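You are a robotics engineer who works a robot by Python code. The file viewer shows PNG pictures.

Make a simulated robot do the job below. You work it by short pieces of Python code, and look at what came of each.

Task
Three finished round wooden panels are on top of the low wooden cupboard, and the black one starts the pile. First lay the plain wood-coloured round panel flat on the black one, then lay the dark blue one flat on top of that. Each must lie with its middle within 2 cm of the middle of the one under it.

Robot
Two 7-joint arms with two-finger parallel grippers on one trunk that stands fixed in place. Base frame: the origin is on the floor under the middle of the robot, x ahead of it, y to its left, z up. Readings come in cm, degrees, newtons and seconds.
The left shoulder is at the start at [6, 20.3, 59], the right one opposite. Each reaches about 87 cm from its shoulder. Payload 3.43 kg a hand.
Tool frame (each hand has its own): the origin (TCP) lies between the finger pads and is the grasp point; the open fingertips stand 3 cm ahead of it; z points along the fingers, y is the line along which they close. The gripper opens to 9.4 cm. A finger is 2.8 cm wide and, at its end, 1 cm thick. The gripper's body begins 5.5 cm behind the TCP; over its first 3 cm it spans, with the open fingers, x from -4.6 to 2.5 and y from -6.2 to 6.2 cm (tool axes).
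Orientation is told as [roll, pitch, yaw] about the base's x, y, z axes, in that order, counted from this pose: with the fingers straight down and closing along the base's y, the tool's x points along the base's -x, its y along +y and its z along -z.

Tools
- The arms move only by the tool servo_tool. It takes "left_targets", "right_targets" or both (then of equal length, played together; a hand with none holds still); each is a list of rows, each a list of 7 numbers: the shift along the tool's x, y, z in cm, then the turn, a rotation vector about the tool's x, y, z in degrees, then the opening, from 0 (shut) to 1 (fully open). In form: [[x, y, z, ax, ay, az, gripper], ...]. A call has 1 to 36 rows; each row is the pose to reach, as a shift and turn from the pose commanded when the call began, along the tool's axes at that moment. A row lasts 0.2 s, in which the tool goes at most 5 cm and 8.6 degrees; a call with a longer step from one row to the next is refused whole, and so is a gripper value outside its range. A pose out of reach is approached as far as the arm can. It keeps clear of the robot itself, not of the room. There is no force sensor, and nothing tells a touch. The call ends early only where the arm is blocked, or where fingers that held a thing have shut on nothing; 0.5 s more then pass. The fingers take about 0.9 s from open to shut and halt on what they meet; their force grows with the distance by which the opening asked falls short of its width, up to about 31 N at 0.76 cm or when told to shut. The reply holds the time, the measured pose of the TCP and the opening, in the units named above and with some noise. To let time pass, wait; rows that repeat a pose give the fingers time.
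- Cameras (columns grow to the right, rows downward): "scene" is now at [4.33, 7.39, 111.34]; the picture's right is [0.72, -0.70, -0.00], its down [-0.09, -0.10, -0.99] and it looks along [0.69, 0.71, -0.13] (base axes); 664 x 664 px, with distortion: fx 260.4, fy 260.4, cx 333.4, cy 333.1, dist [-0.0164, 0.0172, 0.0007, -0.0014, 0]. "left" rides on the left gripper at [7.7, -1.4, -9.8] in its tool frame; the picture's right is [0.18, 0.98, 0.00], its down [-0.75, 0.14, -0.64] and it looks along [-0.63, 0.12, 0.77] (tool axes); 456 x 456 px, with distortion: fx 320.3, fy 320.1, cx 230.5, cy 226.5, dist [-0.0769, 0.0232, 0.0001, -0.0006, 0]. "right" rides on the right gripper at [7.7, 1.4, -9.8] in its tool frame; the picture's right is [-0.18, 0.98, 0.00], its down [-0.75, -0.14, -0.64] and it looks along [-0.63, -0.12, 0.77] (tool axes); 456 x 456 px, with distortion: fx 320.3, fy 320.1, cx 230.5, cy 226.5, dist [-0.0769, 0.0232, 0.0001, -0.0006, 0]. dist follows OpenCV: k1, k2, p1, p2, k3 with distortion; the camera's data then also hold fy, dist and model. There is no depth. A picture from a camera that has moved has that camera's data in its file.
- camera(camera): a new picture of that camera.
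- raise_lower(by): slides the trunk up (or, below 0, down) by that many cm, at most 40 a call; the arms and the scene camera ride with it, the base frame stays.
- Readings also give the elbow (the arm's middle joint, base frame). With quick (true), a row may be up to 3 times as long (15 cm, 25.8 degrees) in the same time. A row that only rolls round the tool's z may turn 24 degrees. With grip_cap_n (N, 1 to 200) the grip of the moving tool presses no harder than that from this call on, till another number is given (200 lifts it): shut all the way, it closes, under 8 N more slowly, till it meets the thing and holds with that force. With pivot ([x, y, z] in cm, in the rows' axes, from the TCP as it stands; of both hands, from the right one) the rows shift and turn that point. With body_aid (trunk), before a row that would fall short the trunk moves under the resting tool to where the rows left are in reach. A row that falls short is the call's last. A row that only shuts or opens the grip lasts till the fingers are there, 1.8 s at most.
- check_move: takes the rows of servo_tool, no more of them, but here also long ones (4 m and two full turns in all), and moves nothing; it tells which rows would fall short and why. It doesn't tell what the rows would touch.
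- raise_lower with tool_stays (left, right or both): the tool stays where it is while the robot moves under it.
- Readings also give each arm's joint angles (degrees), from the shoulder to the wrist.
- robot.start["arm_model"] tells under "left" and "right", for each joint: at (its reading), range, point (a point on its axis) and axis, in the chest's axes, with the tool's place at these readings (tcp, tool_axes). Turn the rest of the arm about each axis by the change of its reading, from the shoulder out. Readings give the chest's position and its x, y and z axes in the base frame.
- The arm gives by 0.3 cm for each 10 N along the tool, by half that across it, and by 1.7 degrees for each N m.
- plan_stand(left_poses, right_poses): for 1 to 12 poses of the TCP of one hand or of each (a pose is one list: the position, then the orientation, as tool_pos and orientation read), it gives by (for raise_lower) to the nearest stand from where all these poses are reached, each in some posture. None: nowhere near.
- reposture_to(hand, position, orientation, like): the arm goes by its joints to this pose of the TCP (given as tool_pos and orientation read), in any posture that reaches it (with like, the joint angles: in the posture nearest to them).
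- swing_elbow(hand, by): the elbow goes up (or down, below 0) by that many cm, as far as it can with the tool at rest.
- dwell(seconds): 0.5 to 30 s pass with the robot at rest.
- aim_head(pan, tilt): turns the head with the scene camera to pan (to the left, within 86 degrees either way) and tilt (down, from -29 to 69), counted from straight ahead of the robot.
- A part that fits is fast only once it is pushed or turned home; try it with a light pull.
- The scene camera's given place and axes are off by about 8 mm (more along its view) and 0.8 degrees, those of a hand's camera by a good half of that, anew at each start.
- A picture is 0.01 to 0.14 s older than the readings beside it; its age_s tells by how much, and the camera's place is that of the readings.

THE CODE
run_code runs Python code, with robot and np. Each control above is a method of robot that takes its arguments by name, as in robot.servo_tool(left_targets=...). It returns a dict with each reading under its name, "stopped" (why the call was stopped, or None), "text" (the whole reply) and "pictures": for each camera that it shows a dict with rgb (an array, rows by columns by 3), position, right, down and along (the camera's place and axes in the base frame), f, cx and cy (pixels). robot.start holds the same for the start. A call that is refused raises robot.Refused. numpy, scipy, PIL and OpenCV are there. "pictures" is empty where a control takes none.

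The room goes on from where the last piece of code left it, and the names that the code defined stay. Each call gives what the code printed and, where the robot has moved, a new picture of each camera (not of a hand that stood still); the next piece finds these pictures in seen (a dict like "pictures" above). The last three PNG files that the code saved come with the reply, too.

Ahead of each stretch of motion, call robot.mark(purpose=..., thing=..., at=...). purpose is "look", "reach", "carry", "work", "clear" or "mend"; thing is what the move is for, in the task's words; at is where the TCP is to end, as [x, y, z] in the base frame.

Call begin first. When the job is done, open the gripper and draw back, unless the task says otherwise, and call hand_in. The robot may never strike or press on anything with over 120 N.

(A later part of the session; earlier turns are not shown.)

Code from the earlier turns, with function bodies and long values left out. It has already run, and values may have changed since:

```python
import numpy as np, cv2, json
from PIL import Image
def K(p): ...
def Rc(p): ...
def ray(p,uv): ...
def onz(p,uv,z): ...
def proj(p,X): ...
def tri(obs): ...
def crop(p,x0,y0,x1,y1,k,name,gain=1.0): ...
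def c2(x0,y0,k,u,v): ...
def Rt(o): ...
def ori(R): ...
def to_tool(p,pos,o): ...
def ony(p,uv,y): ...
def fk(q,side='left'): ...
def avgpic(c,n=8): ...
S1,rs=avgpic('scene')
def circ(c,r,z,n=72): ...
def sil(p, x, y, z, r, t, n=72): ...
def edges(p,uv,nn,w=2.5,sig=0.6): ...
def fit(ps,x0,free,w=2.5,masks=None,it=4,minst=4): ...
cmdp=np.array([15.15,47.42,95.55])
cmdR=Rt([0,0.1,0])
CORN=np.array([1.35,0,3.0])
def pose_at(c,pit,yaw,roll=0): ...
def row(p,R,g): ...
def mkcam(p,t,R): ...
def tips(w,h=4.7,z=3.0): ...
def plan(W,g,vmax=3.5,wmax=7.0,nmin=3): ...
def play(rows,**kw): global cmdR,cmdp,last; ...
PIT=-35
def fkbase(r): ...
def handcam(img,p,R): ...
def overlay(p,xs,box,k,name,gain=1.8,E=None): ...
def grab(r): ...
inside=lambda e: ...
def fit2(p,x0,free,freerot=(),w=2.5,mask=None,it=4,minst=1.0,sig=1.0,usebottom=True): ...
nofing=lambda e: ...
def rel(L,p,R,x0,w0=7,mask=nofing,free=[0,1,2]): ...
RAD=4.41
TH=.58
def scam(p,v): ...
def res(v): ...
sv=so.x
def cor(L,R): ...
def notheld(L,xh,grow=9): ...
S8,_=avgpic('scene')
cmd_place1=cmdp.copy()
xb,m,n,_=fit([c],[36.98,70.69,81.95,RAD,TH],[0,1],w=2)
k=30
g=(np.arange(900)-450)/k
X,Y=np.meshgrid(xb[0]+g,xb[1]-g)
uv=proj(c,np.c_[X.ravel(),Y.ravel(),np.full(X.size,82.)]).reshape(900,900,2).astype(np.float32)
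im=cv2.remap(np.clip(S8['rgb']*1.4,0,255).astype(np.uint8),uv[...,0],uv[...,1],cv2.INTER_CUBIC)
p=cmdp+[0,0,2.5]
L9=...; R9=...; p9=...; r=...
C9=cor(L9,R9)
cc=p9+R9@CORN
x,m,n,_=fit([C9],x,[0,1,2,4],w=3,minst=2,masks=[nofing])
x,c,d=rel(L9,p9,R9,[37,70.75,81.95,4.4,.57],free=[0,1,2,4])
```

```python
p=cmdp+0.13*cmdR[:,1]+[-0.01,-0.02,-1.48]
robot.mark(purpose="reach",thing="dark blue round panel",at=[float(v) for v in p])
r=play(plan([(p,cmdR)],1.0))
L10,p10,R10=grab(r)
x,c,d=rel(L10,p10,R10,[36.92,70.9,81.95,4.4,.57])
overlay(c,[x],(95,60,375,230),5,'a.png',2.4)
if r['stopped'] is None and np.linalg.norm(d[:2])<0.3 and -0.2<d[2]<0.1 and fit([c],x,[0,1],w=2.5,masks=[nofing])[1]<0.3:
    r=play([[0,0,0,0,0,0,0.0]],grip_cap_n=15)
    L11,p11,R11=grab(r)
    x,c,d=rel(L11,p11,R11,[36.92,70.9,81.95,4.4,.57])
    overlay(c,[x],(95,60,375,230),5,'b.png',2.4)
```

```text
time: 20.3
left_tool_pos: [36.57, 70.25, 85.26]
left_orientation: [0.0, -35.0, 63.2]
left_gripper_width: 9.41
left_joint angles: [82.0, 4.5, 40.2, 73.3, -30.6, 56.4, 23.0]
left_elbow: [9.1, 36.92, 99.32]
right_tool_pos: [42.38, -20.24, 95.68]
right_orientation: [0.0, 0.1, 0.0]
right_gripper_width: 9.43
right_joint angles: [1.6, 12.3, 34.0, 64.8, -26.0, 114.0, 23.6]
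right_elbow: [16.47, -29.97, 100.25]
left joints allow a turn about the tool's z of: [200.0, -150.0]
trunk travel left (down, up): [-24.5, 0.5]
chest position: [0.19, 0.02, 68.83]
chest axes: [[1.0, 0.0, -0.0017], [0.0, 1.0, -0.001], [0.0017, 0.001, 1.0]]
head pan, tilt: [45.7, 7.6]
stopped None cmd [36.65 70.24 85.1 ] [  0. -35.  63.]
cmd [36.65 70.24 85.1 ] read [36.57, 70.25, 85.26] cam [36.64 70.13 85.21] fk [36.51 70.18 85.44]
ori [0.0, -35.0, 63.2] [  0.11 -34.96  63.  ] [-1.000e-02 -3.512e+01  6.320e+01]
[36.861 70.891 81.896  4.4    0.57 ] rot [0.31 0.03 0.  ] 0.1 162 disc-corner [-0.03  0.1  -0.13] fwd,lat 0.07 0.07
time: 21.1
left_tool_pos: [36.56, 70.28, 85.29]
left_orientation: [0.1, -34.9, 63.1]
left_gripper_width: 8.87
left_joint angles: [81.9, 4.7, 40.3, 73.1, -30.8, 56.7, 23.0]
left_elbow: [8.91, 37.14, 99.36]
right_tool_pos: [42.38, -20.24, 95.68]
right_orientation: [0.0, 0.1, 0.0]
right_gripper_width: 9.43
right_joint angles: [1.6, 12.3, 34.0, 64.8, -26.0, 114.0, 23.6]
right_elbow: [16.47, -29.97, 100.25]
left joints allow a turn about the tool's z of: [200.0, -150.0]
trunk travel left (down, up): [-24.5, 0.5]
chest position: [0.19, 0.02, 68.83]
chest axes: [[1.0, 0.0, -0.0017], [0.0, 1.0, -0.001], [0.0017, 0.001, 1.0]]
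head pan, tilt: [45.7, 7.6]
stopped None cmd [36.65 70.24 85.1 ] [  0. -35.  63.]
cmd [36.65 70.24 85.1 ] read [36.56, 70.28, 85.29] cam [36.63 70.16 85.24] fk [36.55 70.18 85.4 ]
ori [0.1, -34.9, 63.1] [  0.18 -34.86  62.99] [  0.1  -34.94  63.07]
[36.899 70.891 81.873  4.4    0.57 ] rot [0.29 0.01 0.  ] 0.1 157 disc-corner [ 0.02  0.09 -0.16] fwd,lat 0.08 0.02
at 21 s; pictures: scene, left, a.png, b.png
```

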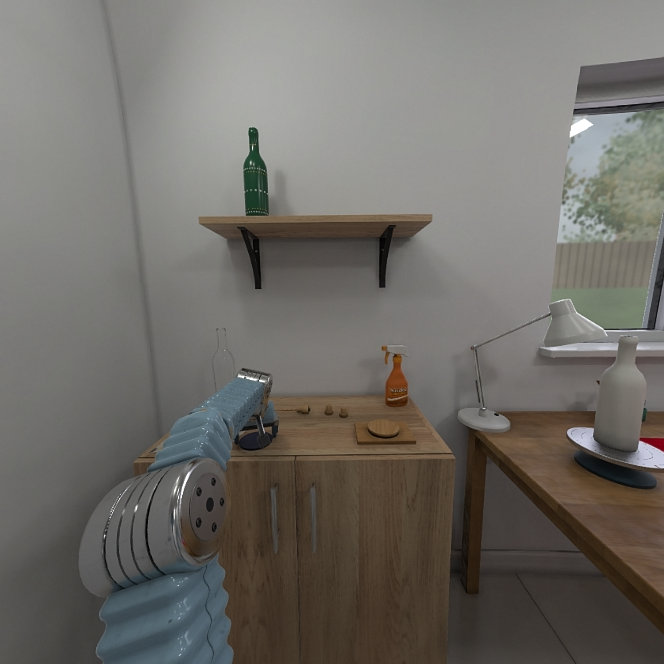

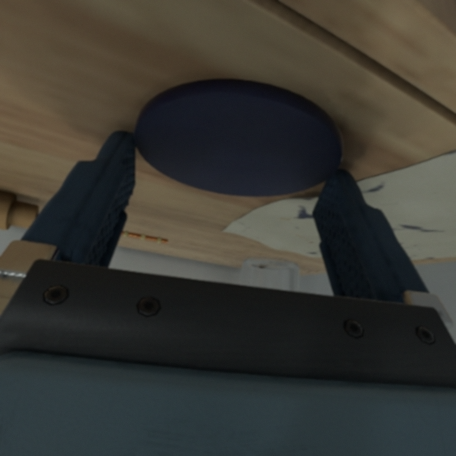

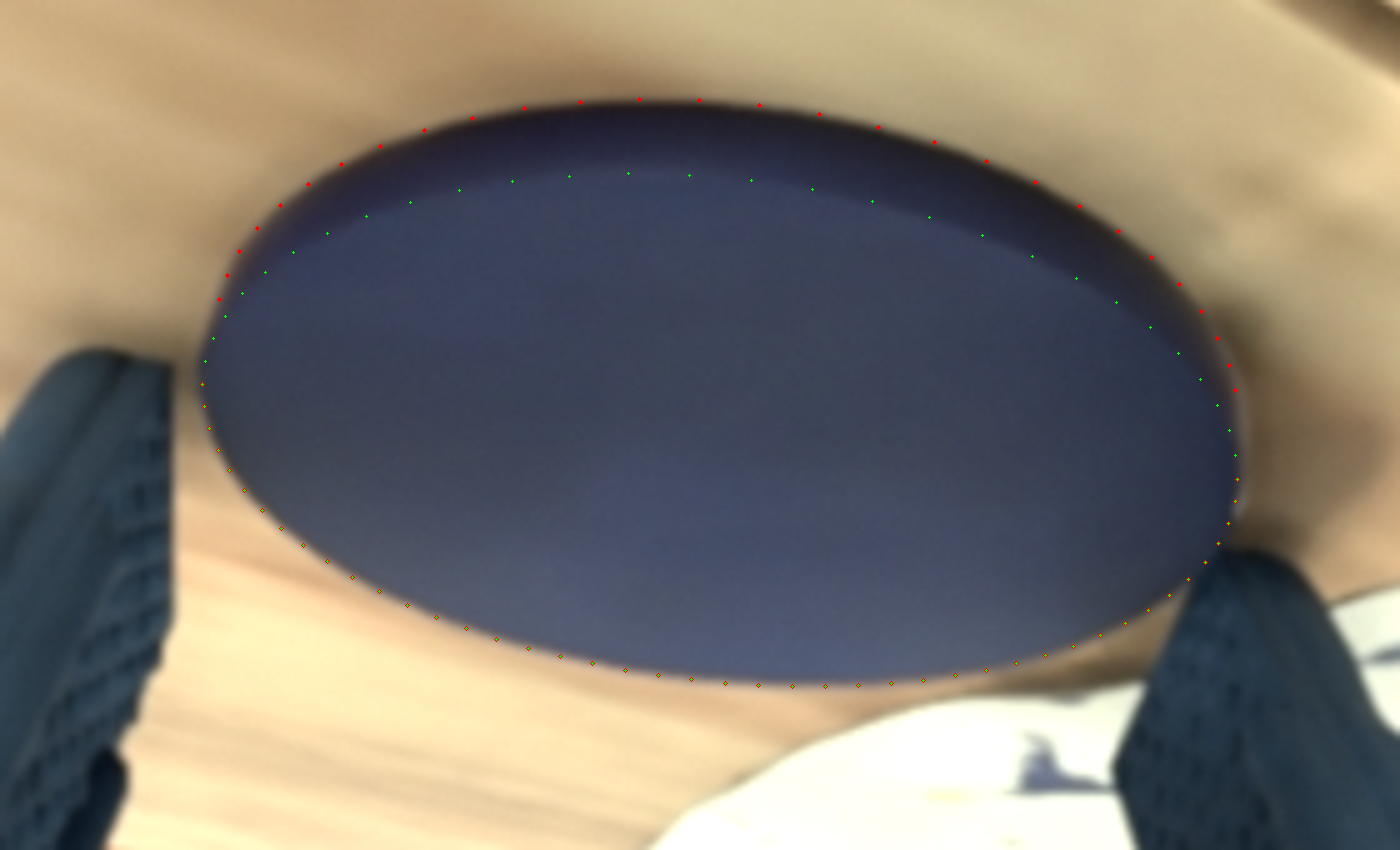

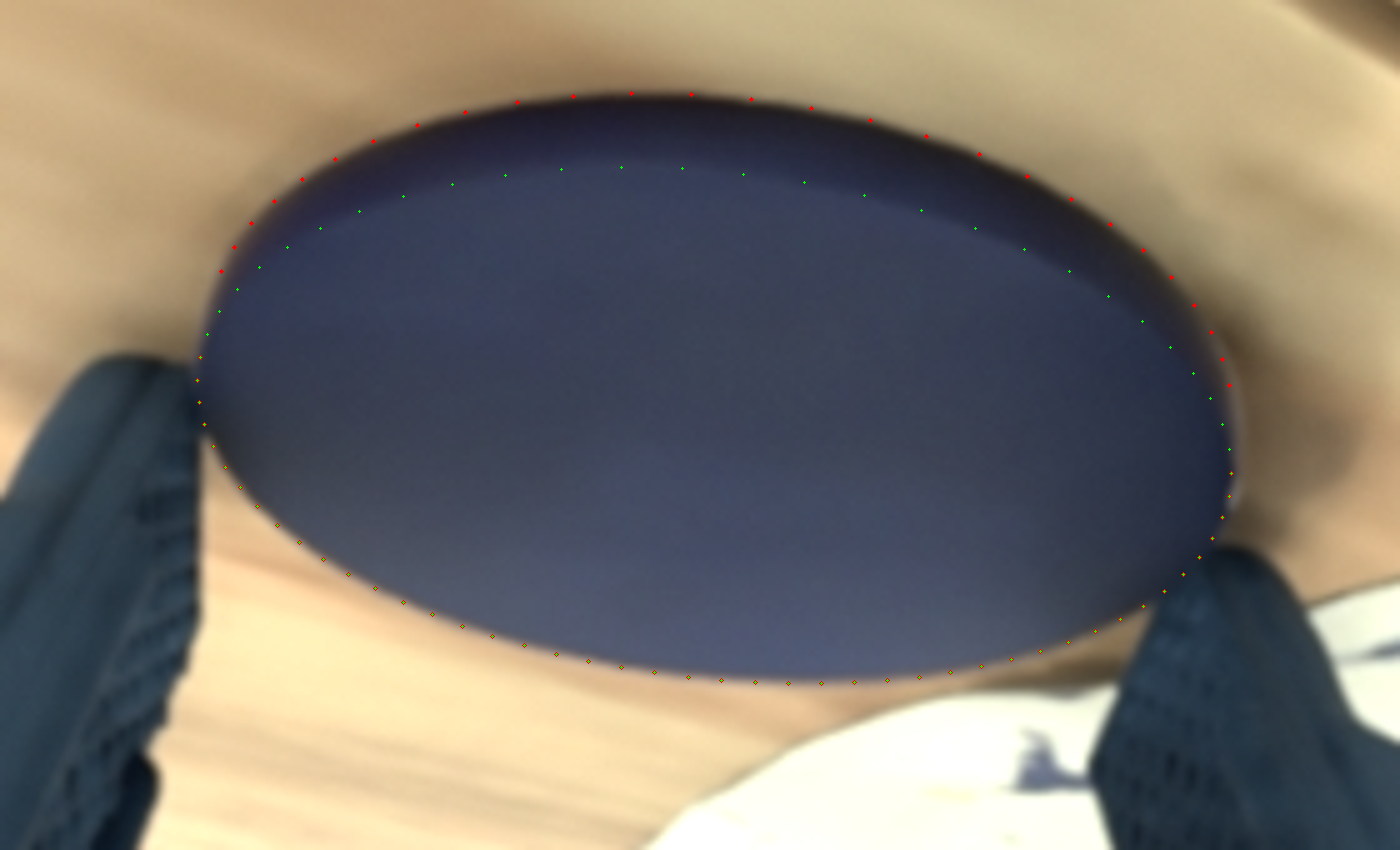

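```python
f26=np.array([np.cos(np.radians(26)),np.sin(np.radians(26)),0])
tgt=cmd_place1+[0,0,0.6]-0.18*f26
W=[pose_at([37.0,70.7,87.3],PIT,63),pose_at([55,55,89],PIT,36),(tgt+[0,0,2.2],Rt([0,PIT,26]))]
rows=plan(W,0.0,vmax=3.6);ck=robot.check_move(left_targets=rows)['text'];print(len(rows),ck)
if ck.startswith('every'):
    robot.mark(purpose="carry",thing="dark blue round panel",at=[float(v) for v in tgt])
    r=play(rows)
    L12,p12,R12=grab(r);S12,_=avgpic('scene')
    C=cor(L12,R12);cc=p12+R12@CORN
    xh,m,n,_=fit([C],[cc[0]+.1,cc[1]+.05,cc[2]-.05,4.4,.57],[0,1,2],w=5,minst=1.5,masks=[nofing]);print('held',np.round(xh,2),m,n)
    print(fit2(C,xh,[0,1,2],(0,1),w=3,mask=nofing)[:4])
    mk=notheld(C,xh)
    xp,rot,m,n,_=fit2(C,[64.55,47.45,83.77,4.4,.57],[0,1,2],(),w=4,mask=mk);print('plain',np.round(xp,2),m,n)
    print('move',xp[:3]+[0,0,.57]-xh[:3])
    overlay(C,[xh,xp],(100,0,380,210),5,'a.png',2.2)
    crop(S12,335,385,435,460,12,'b.png',1.4)
```

```text
17 every row is in reach
time: 24.9
left_tool_pos: [63.91, 47.13, 89.72]
left_orientation: [-0.4, -34.9, 26.2]
left_gripper_width: 8.87
left_joint angles: [29.6, 32.5, 48.9, 42.1, -59.8, 79.7, 19.9]
left_elbow: [24.98, 36.91, 92.43]
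right_tool_pos: [42.39, -20.27, 95.68]
right_orientation: [0.0, 0.1, 0.0]
right_gripper_width: 9.43
right_joint angles: [1.7, 12.1, 34.0, 65.1, -25.9, 113.8, 23.6]
right_elbow: [16.03, -29.91, 100.6]
left joints allow a turn about the tool's z of: [190.0, -150.0]
trunk travel left (down, up): [-24.5, 0.5]
chest position: [0.12, 0.07, 68.99]
chest axes: [[1.0, 0.0, -0.0025], [0.0, 1.0, -0.0006], [0.0025, 0.0006, 1.0]]
head pan, tilt: [45.7, 7.6]
stopped None cmd [64.12 47.19 89.63] [ -0. -35.  26.]
cmd [64.12 47.19 89.63] read [63.91, 47.13, 89.72] cam [63.93 47.11 89.73] fk [63.77 47.26 90.02]
ori [-0.4, -34.9, 26.2] [ -0.16 -34.92  26.16] [ -0.27 -34.92  26.18]
held [64.65 47.48 86.38  4.4   0.57] 0.4953701938977065 66
(array([64.60722338, 47.54188403, 86.39050093,  4.4       ,  0.57      ]), array([0.52105388, 0.28557879, 0.        ]), np.float64(0.10340278520079026), 153)
plain [64.5  47.33 83.84  4.4   0.57] 0.5504433325242046 98
move [-0.14608241 -0.14941732 -1.96660857]
at 25 s; pictures: scene, left, a.png, b.png
```

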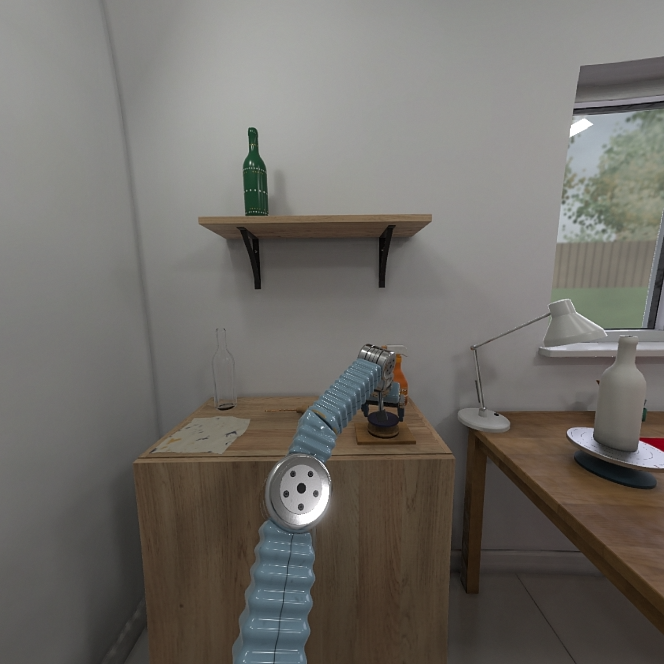

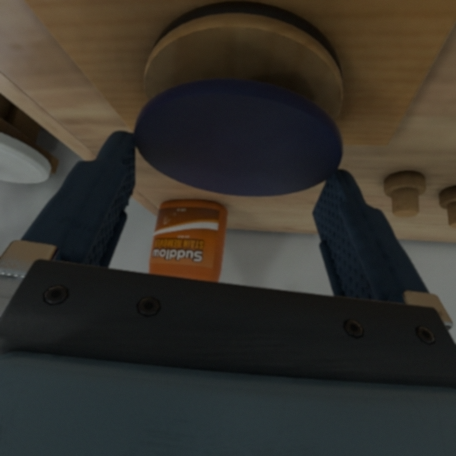

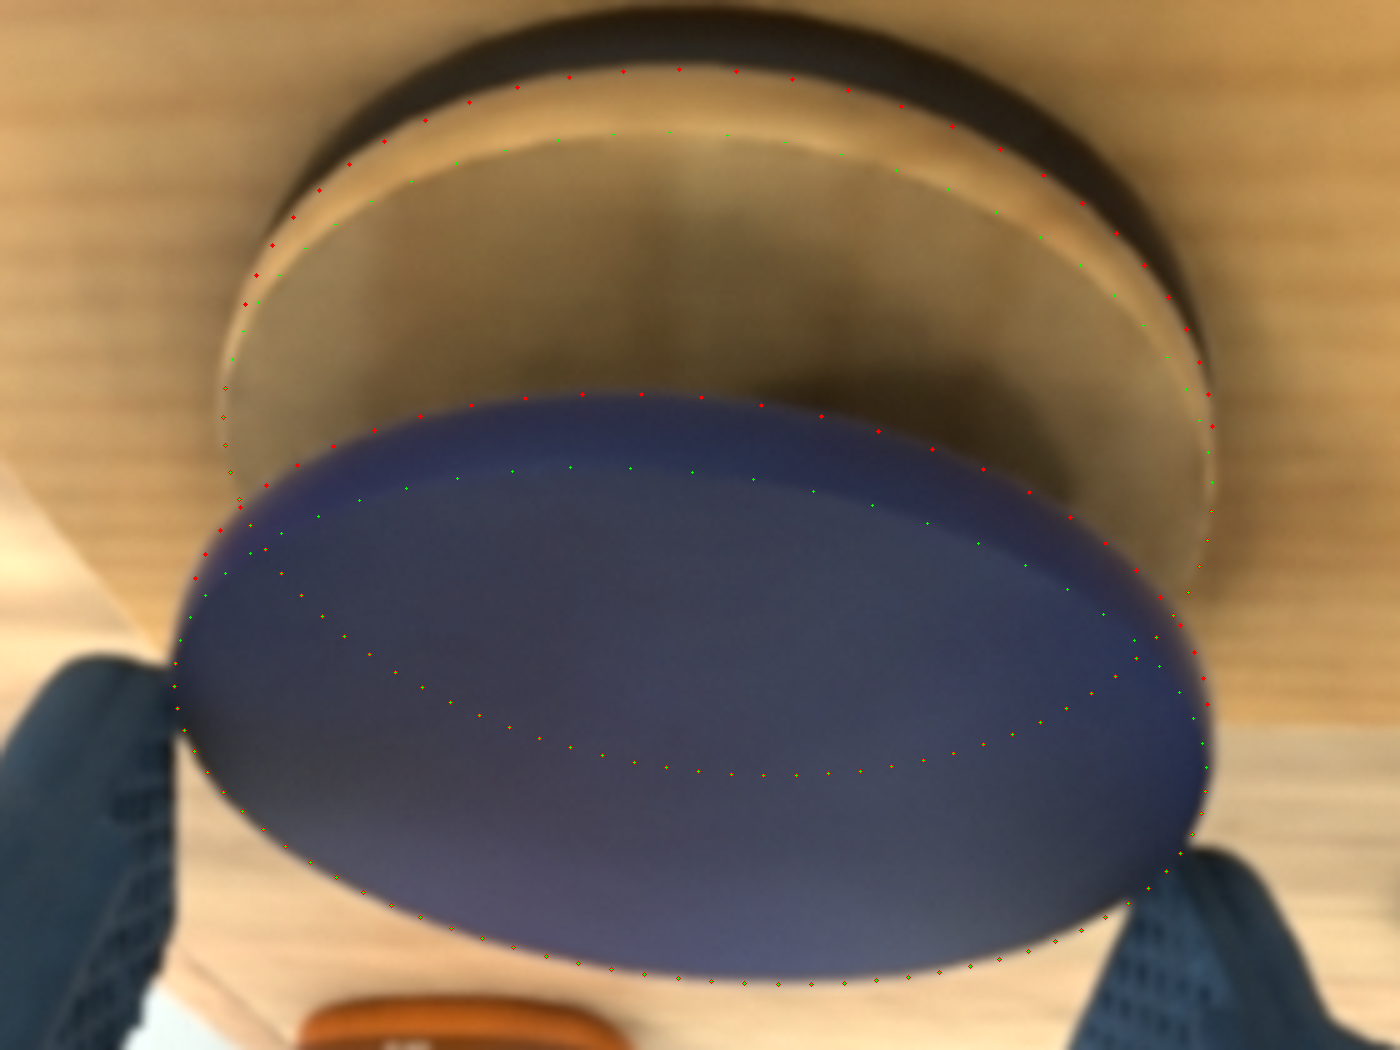

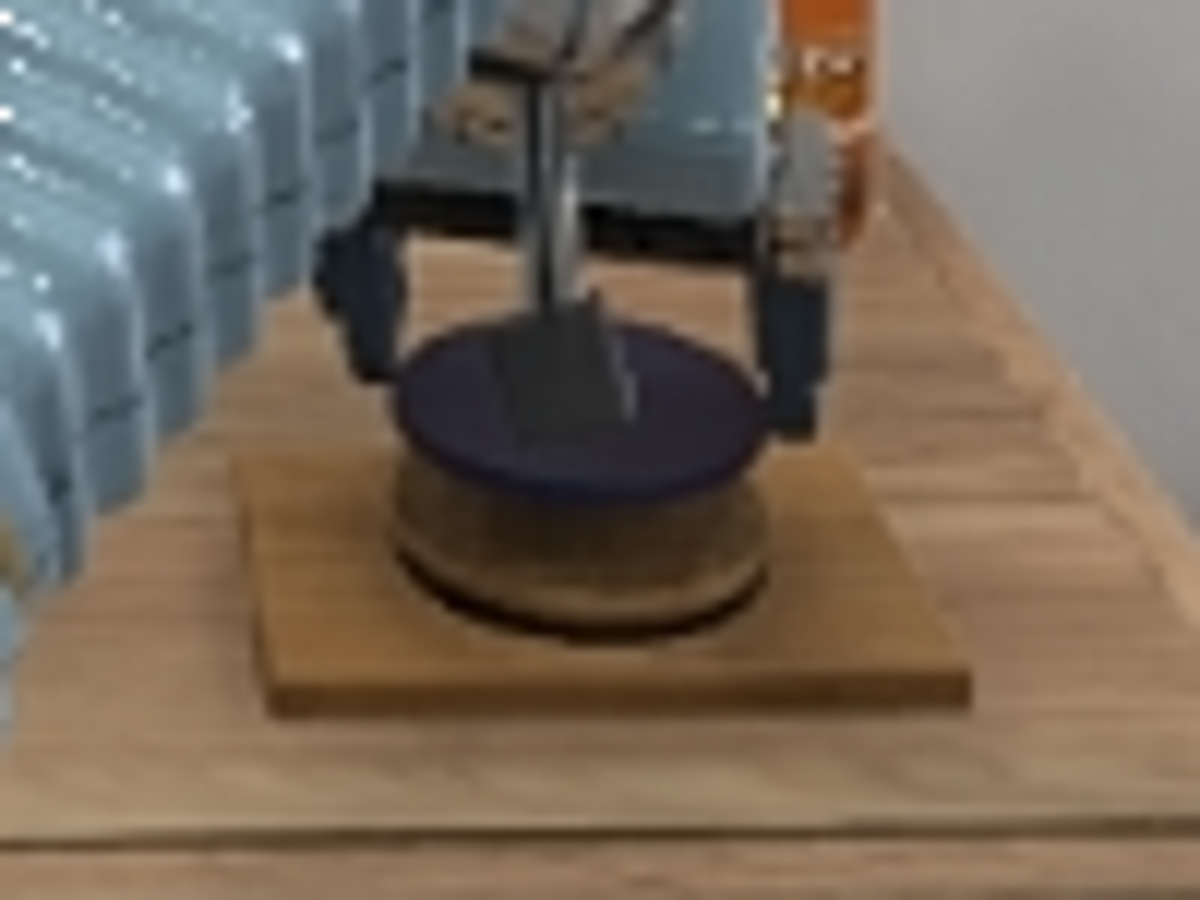

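```python
p=cmdp+[-0.03,-0.04,-2.12]
robot.mark(purpose="carry",thing="dark blue round panel",at=[float(v) for v in p])
r=play(plan([(p,cmdR)],0.0,nmin=4))
L13,p13,R13=grab(r);S13,_=avgpic('scene')
C=cor(L13,R13);cc=p13+R13@CORN
xh,m,n,_=fit([C],[cc[0]+.1,cc[1]+.05,cc[2]-.05,4.4,.57],[0,1,2],w=5,minst=1.5,masks=[nofing]);print('held',np.round(xh,2),m,n)
overlay(C,[xh,xh-[0,0,.58,0,0],xh-[0,0,1.16,0,0]],(100,30,380,210),5,'a.png',2.2)
crop(S13,335,385,435,460,12,'b.png',1.4)
```

```text
time: 26.0
left_tool_pos: [63.96, 47.36, 87.8]
left_orientation: [-0.4, -34.9, 26.2]
left_gripper_width: 8.87
left_joint angles: [34.4, 31.7, 52.1, 48.9, -60.6, 76.3, 23.1]
left_elbow: [23.92, 38.16, 92.11]
right_tool_pos: [42.38, -20.26, 95.68]
right_orientation: [0.0, 0.1, 0.0]
right_gripper_width: 9.43
right_joint angles: [1.6, 12.1, 34.0, 64.9, -25.9, 114.0, 23.6]
right_elbow: [15.76, -29.83, 100.5]
left joints allow a turn about the tool's z of: [190.0, -150.0]
trunk travel left (down, up): [-24.5, 0.5]
chest position: [0.11, 0.08, 68.95]
chest axes: [[1.0, 0.0, -0.0024], [0.0, 1.0, -0.0007], [0.0024, 0.0007, 1.0]]
head pan, tilt: [45.7, 7.6]
stopped None cmd [64.09 47.15 87.51] [ -0. -35.  26.]
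cmd [64.09 47.15 87.51] read [63.96, 47.36, 87.8] cam [64.07 47.19 87.8 ] fk [63.81 47.32 88.02]
ori [-0.4, -34.9, 26.2] [ -0.26 -34.91  26.19] [ -0.31 -35.03  26.23]
held [64.5  47.36 84.47  4.4   0.57] 0.2974893760484388 63
at 26 s; pictures: scene, left, a.png, b.png
```

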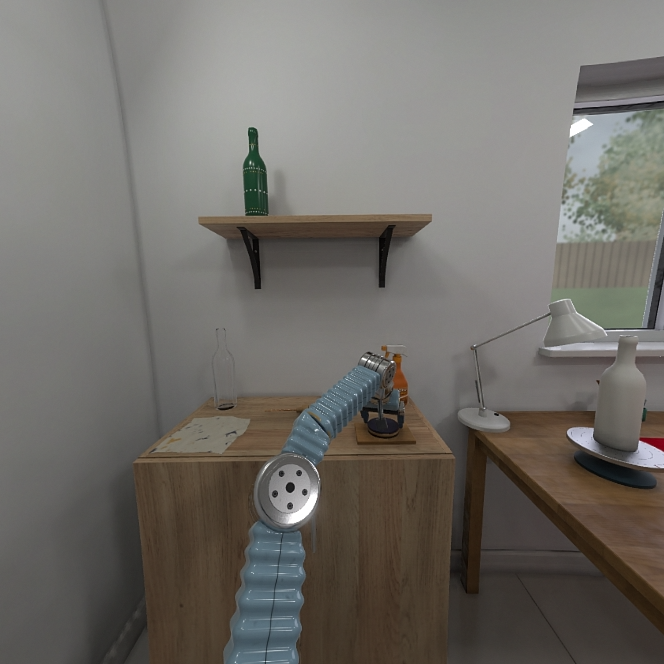

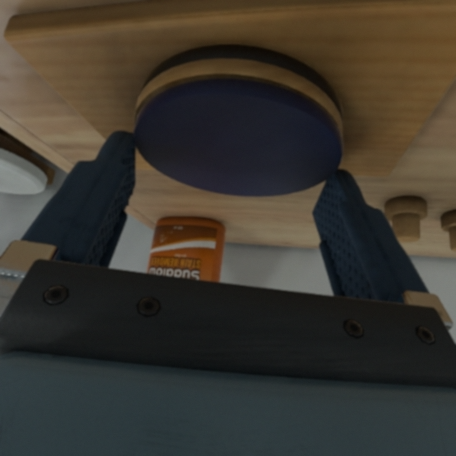

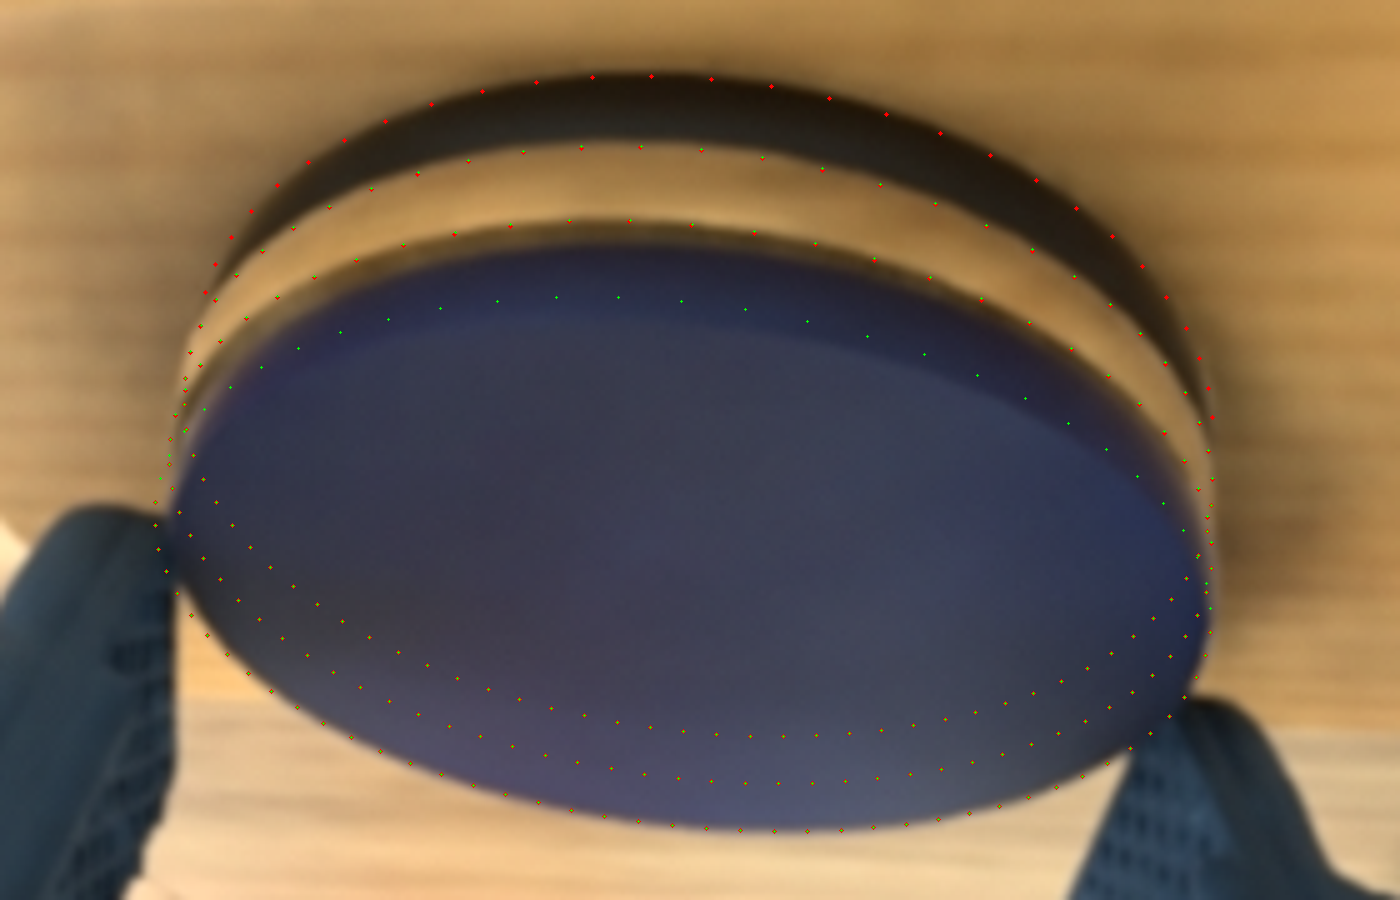

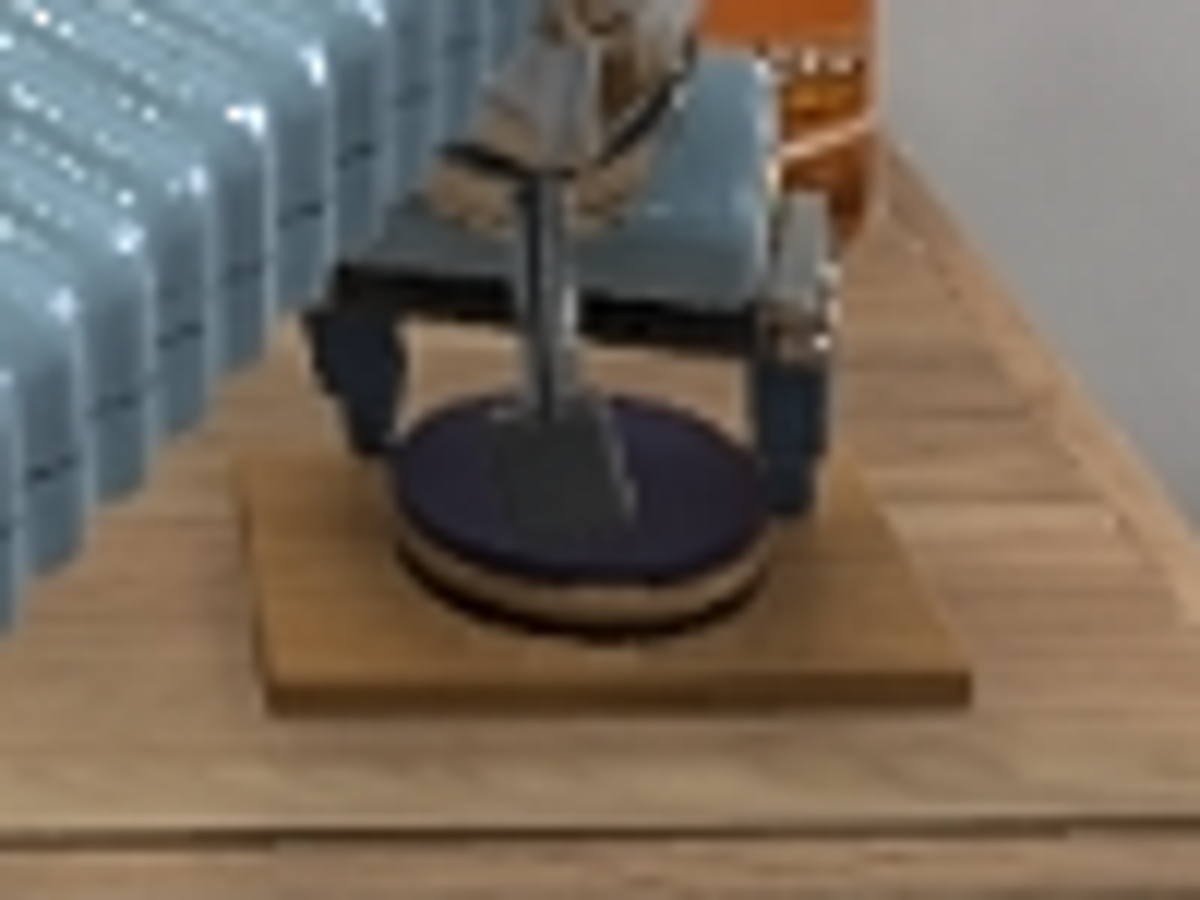

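```python
end=np.array([47.5,45,99.])
rows=[[0,0,0,0,0,0,1.0]]+plan([(cmdp+[0,0,5.5]-2.5*f26,cmdR),(end,cmdR)],1.0,vmax=3.8)
ck=robot.check_move(left_targets=rows)['text'];print(len(rows),ck);print(np.round(rows,2)[:4])
if ck.startswith('every'):
    robot.mark(purpose="clear",thing="dark blue round panel",at=[float(v) for v in end])
    r=play(rows)
    L14,p14,R14=grab(r);S14,_=avgpic('scene')
    C=cor(L14,R14)
    xs=[np.array([64.55,47.45,83.2+.58*i,4.4,.58]) for i in range(3)]
    xt,rot,m,n,_=fit2(C,xs[2]+[.1,.05,0,0,0],[0,1],(),w=3,mask=nofing,usebottom=False);print('blue',np.round(xt,2),m,n)
    u=proj(C,xs[1][:3])[0].astype(int)
    overlay(C,[xs[0]],(max(0,u[0]-80),max(0,u[1]-60),u[0]+80,u[1]+60),7,'a.png',2.0)
    a=np.vstack([S1['rgb'][320:470,130:470],S14['rgb'][320:470,130:470]])
    Image.fromarray(np.clip(a*1.4,0,255).astype(np.uint8)).resize((1360,1200),Image.BICUBIC).save('b.png')
```

```text
10 every row is in reach
[[ 0.    0.    0.    0.    0.    0.    1.  ]
 [-0.1   0.02 -0.7   0.    0.    0.    1.  ]
 [-0.1   0.21 -2.59  0.    0.    0.    1.  ]
 [ 0.35  0.72 -5.26  0.    0.    0.    1.  ]]
time: 28.8
left_tool_pos: [47.46, 44.99, 99.34]
left_orientation: [-0.1, -35.4, 26.1]
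left_gripper_width: 9.38
left_joint angles: [57.6, -0.8, 52.6, 65.7, -28.3, 76.8, 12.2]
left_elbow: [9.31, 31.94, 101.18]
right_tool_pos: [42.39, -20.28, 95.66]
right_orientation: [0.0, 0.1, 0.0]
right_gripper_width: 9.43
right_joint angles: [1.6, 12.3, 34.0, 64.8, -26.0, 114.0, 23.6]
right_elbow: [16.39, -29.83, 100.36]
left joints allow a turn about the tool's z of: [180.0, -160.0]
trunk travel left (down, up): [-24.5, 0.5]
chest position: [0.07, 0.06, 68.95]
chest axes: [[1.0, 0.0, -0.0018], [0.0, 1.0, -0.0005], [0.0018, 0.0005, 1.0]]
head pan, tilt: [45.7, 7.6]
stopped None cmd [47.5 45.  99. ] [ -0. -35.  26.]
cmd [47.5 45.  99. ] read [47.46, 44.99, 99.34] cam [47.51 44.96 99.23] fk [47.27 44.96 99.47]
ori [-0.1, -35.4, 26.1] [ -0.06 -35.38  26.09] [ -0.18 -35.53  26.12]
blue [64.77 47.51 84.36  4.4   0.58] 0.2004236525043065 105
at 29 s; pictures: scene, left, a.png, b.png
```

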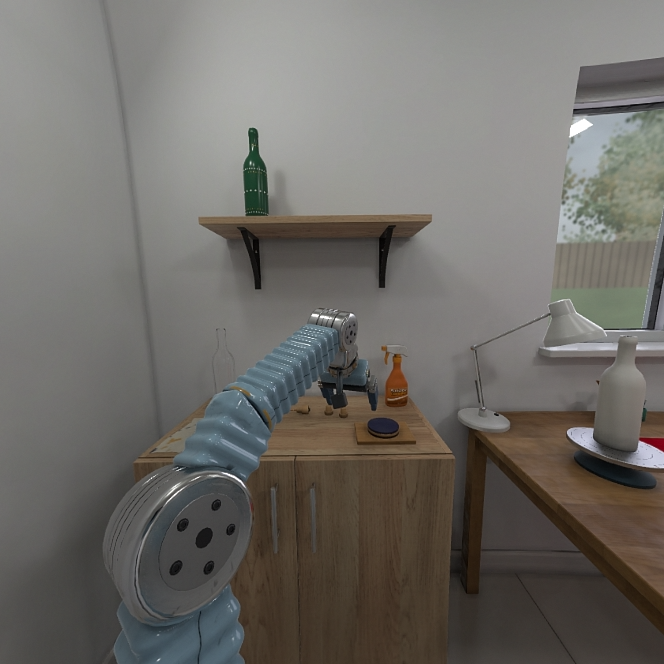

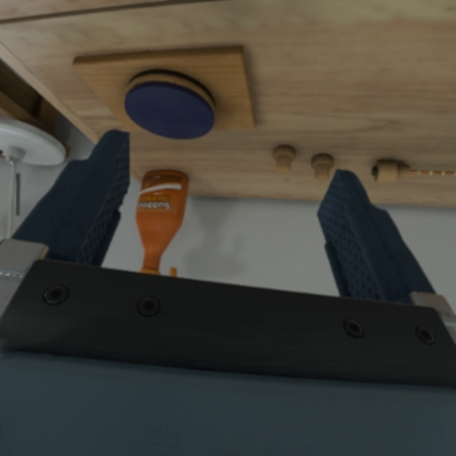

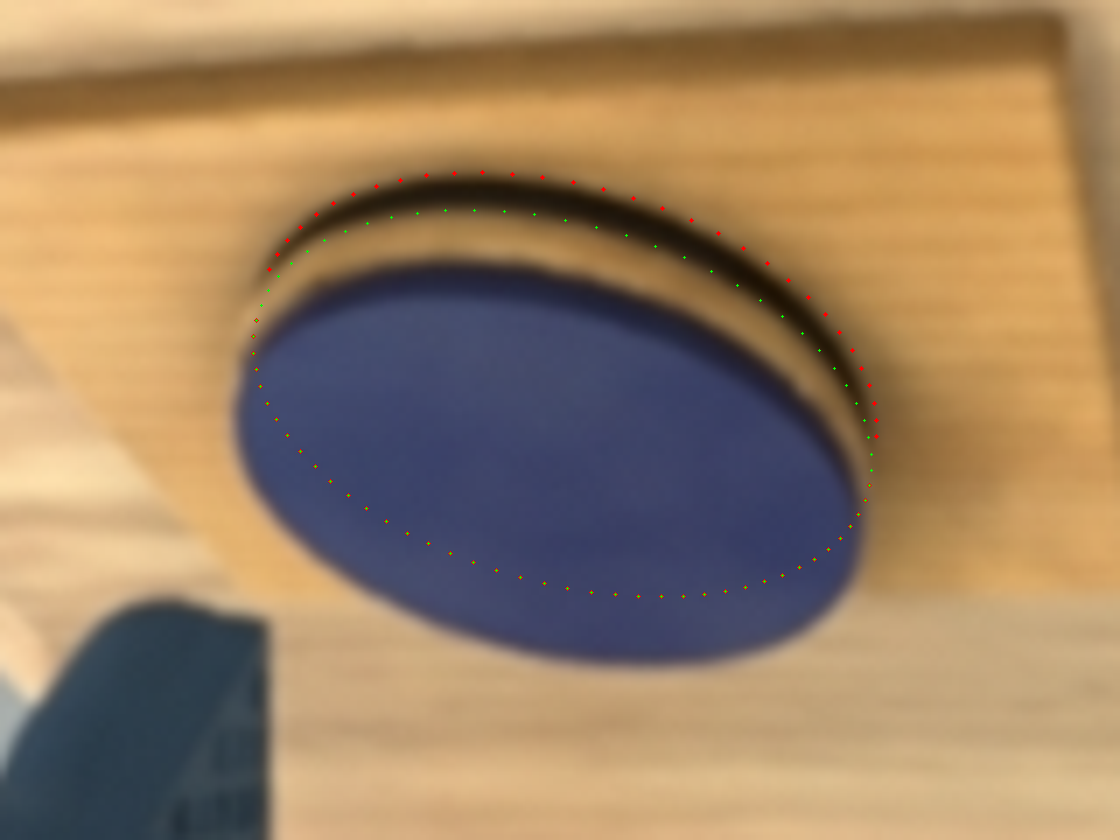

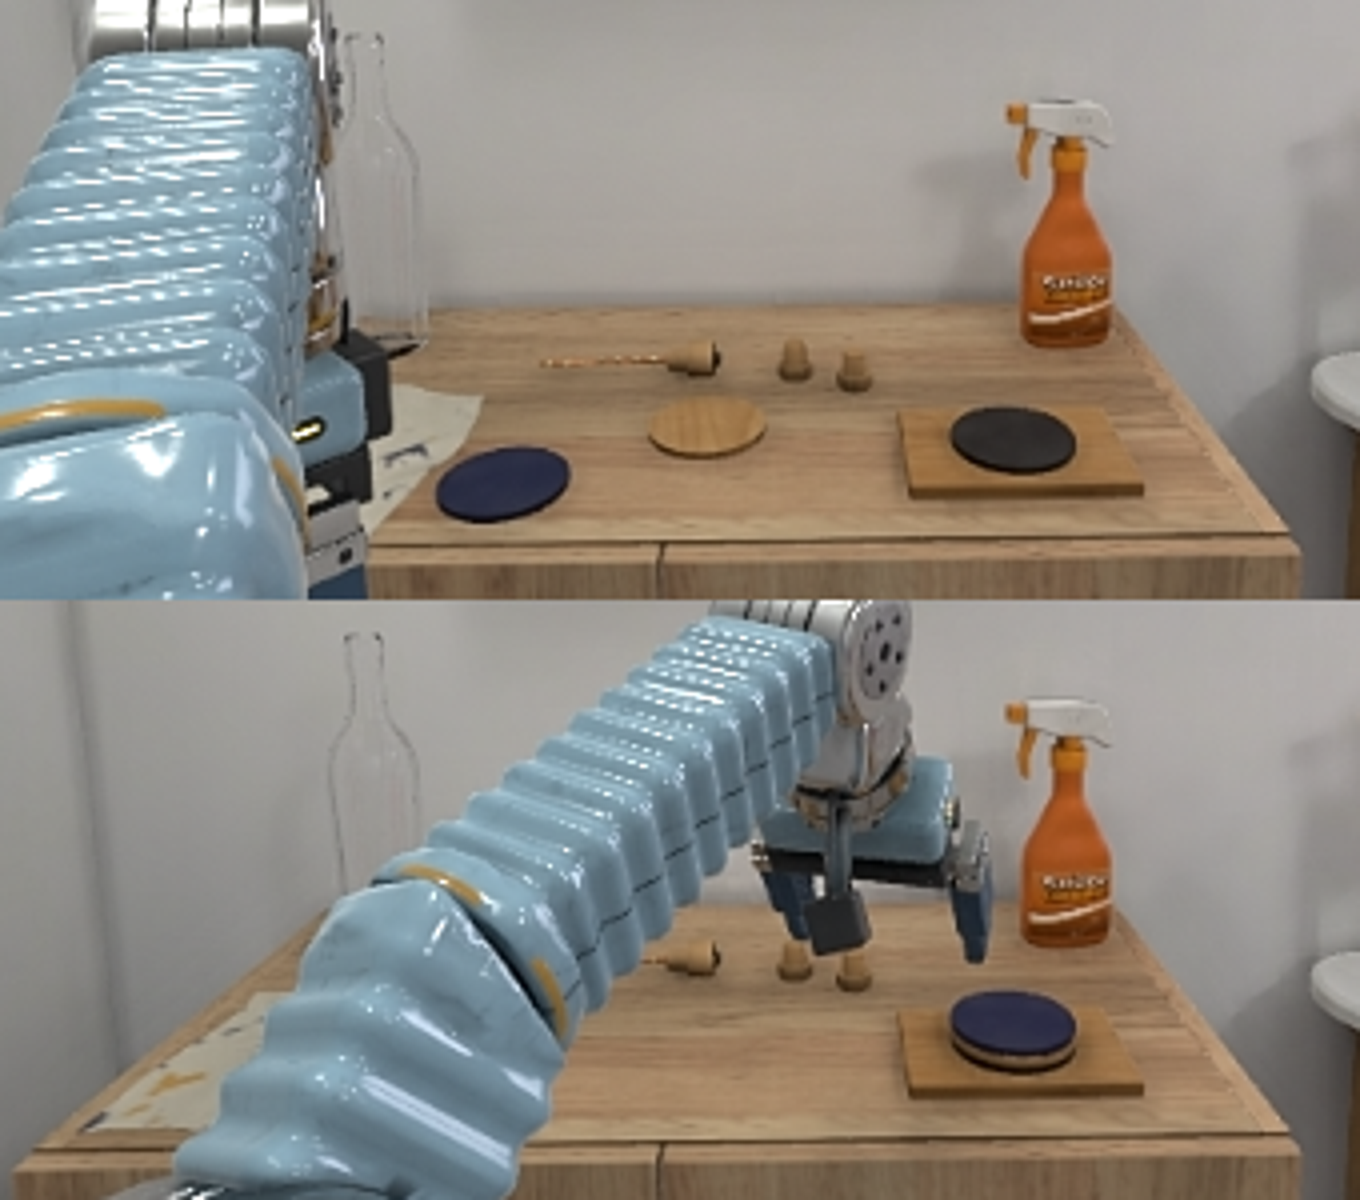

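Request:
hand_in()

```text
Handed in.
```

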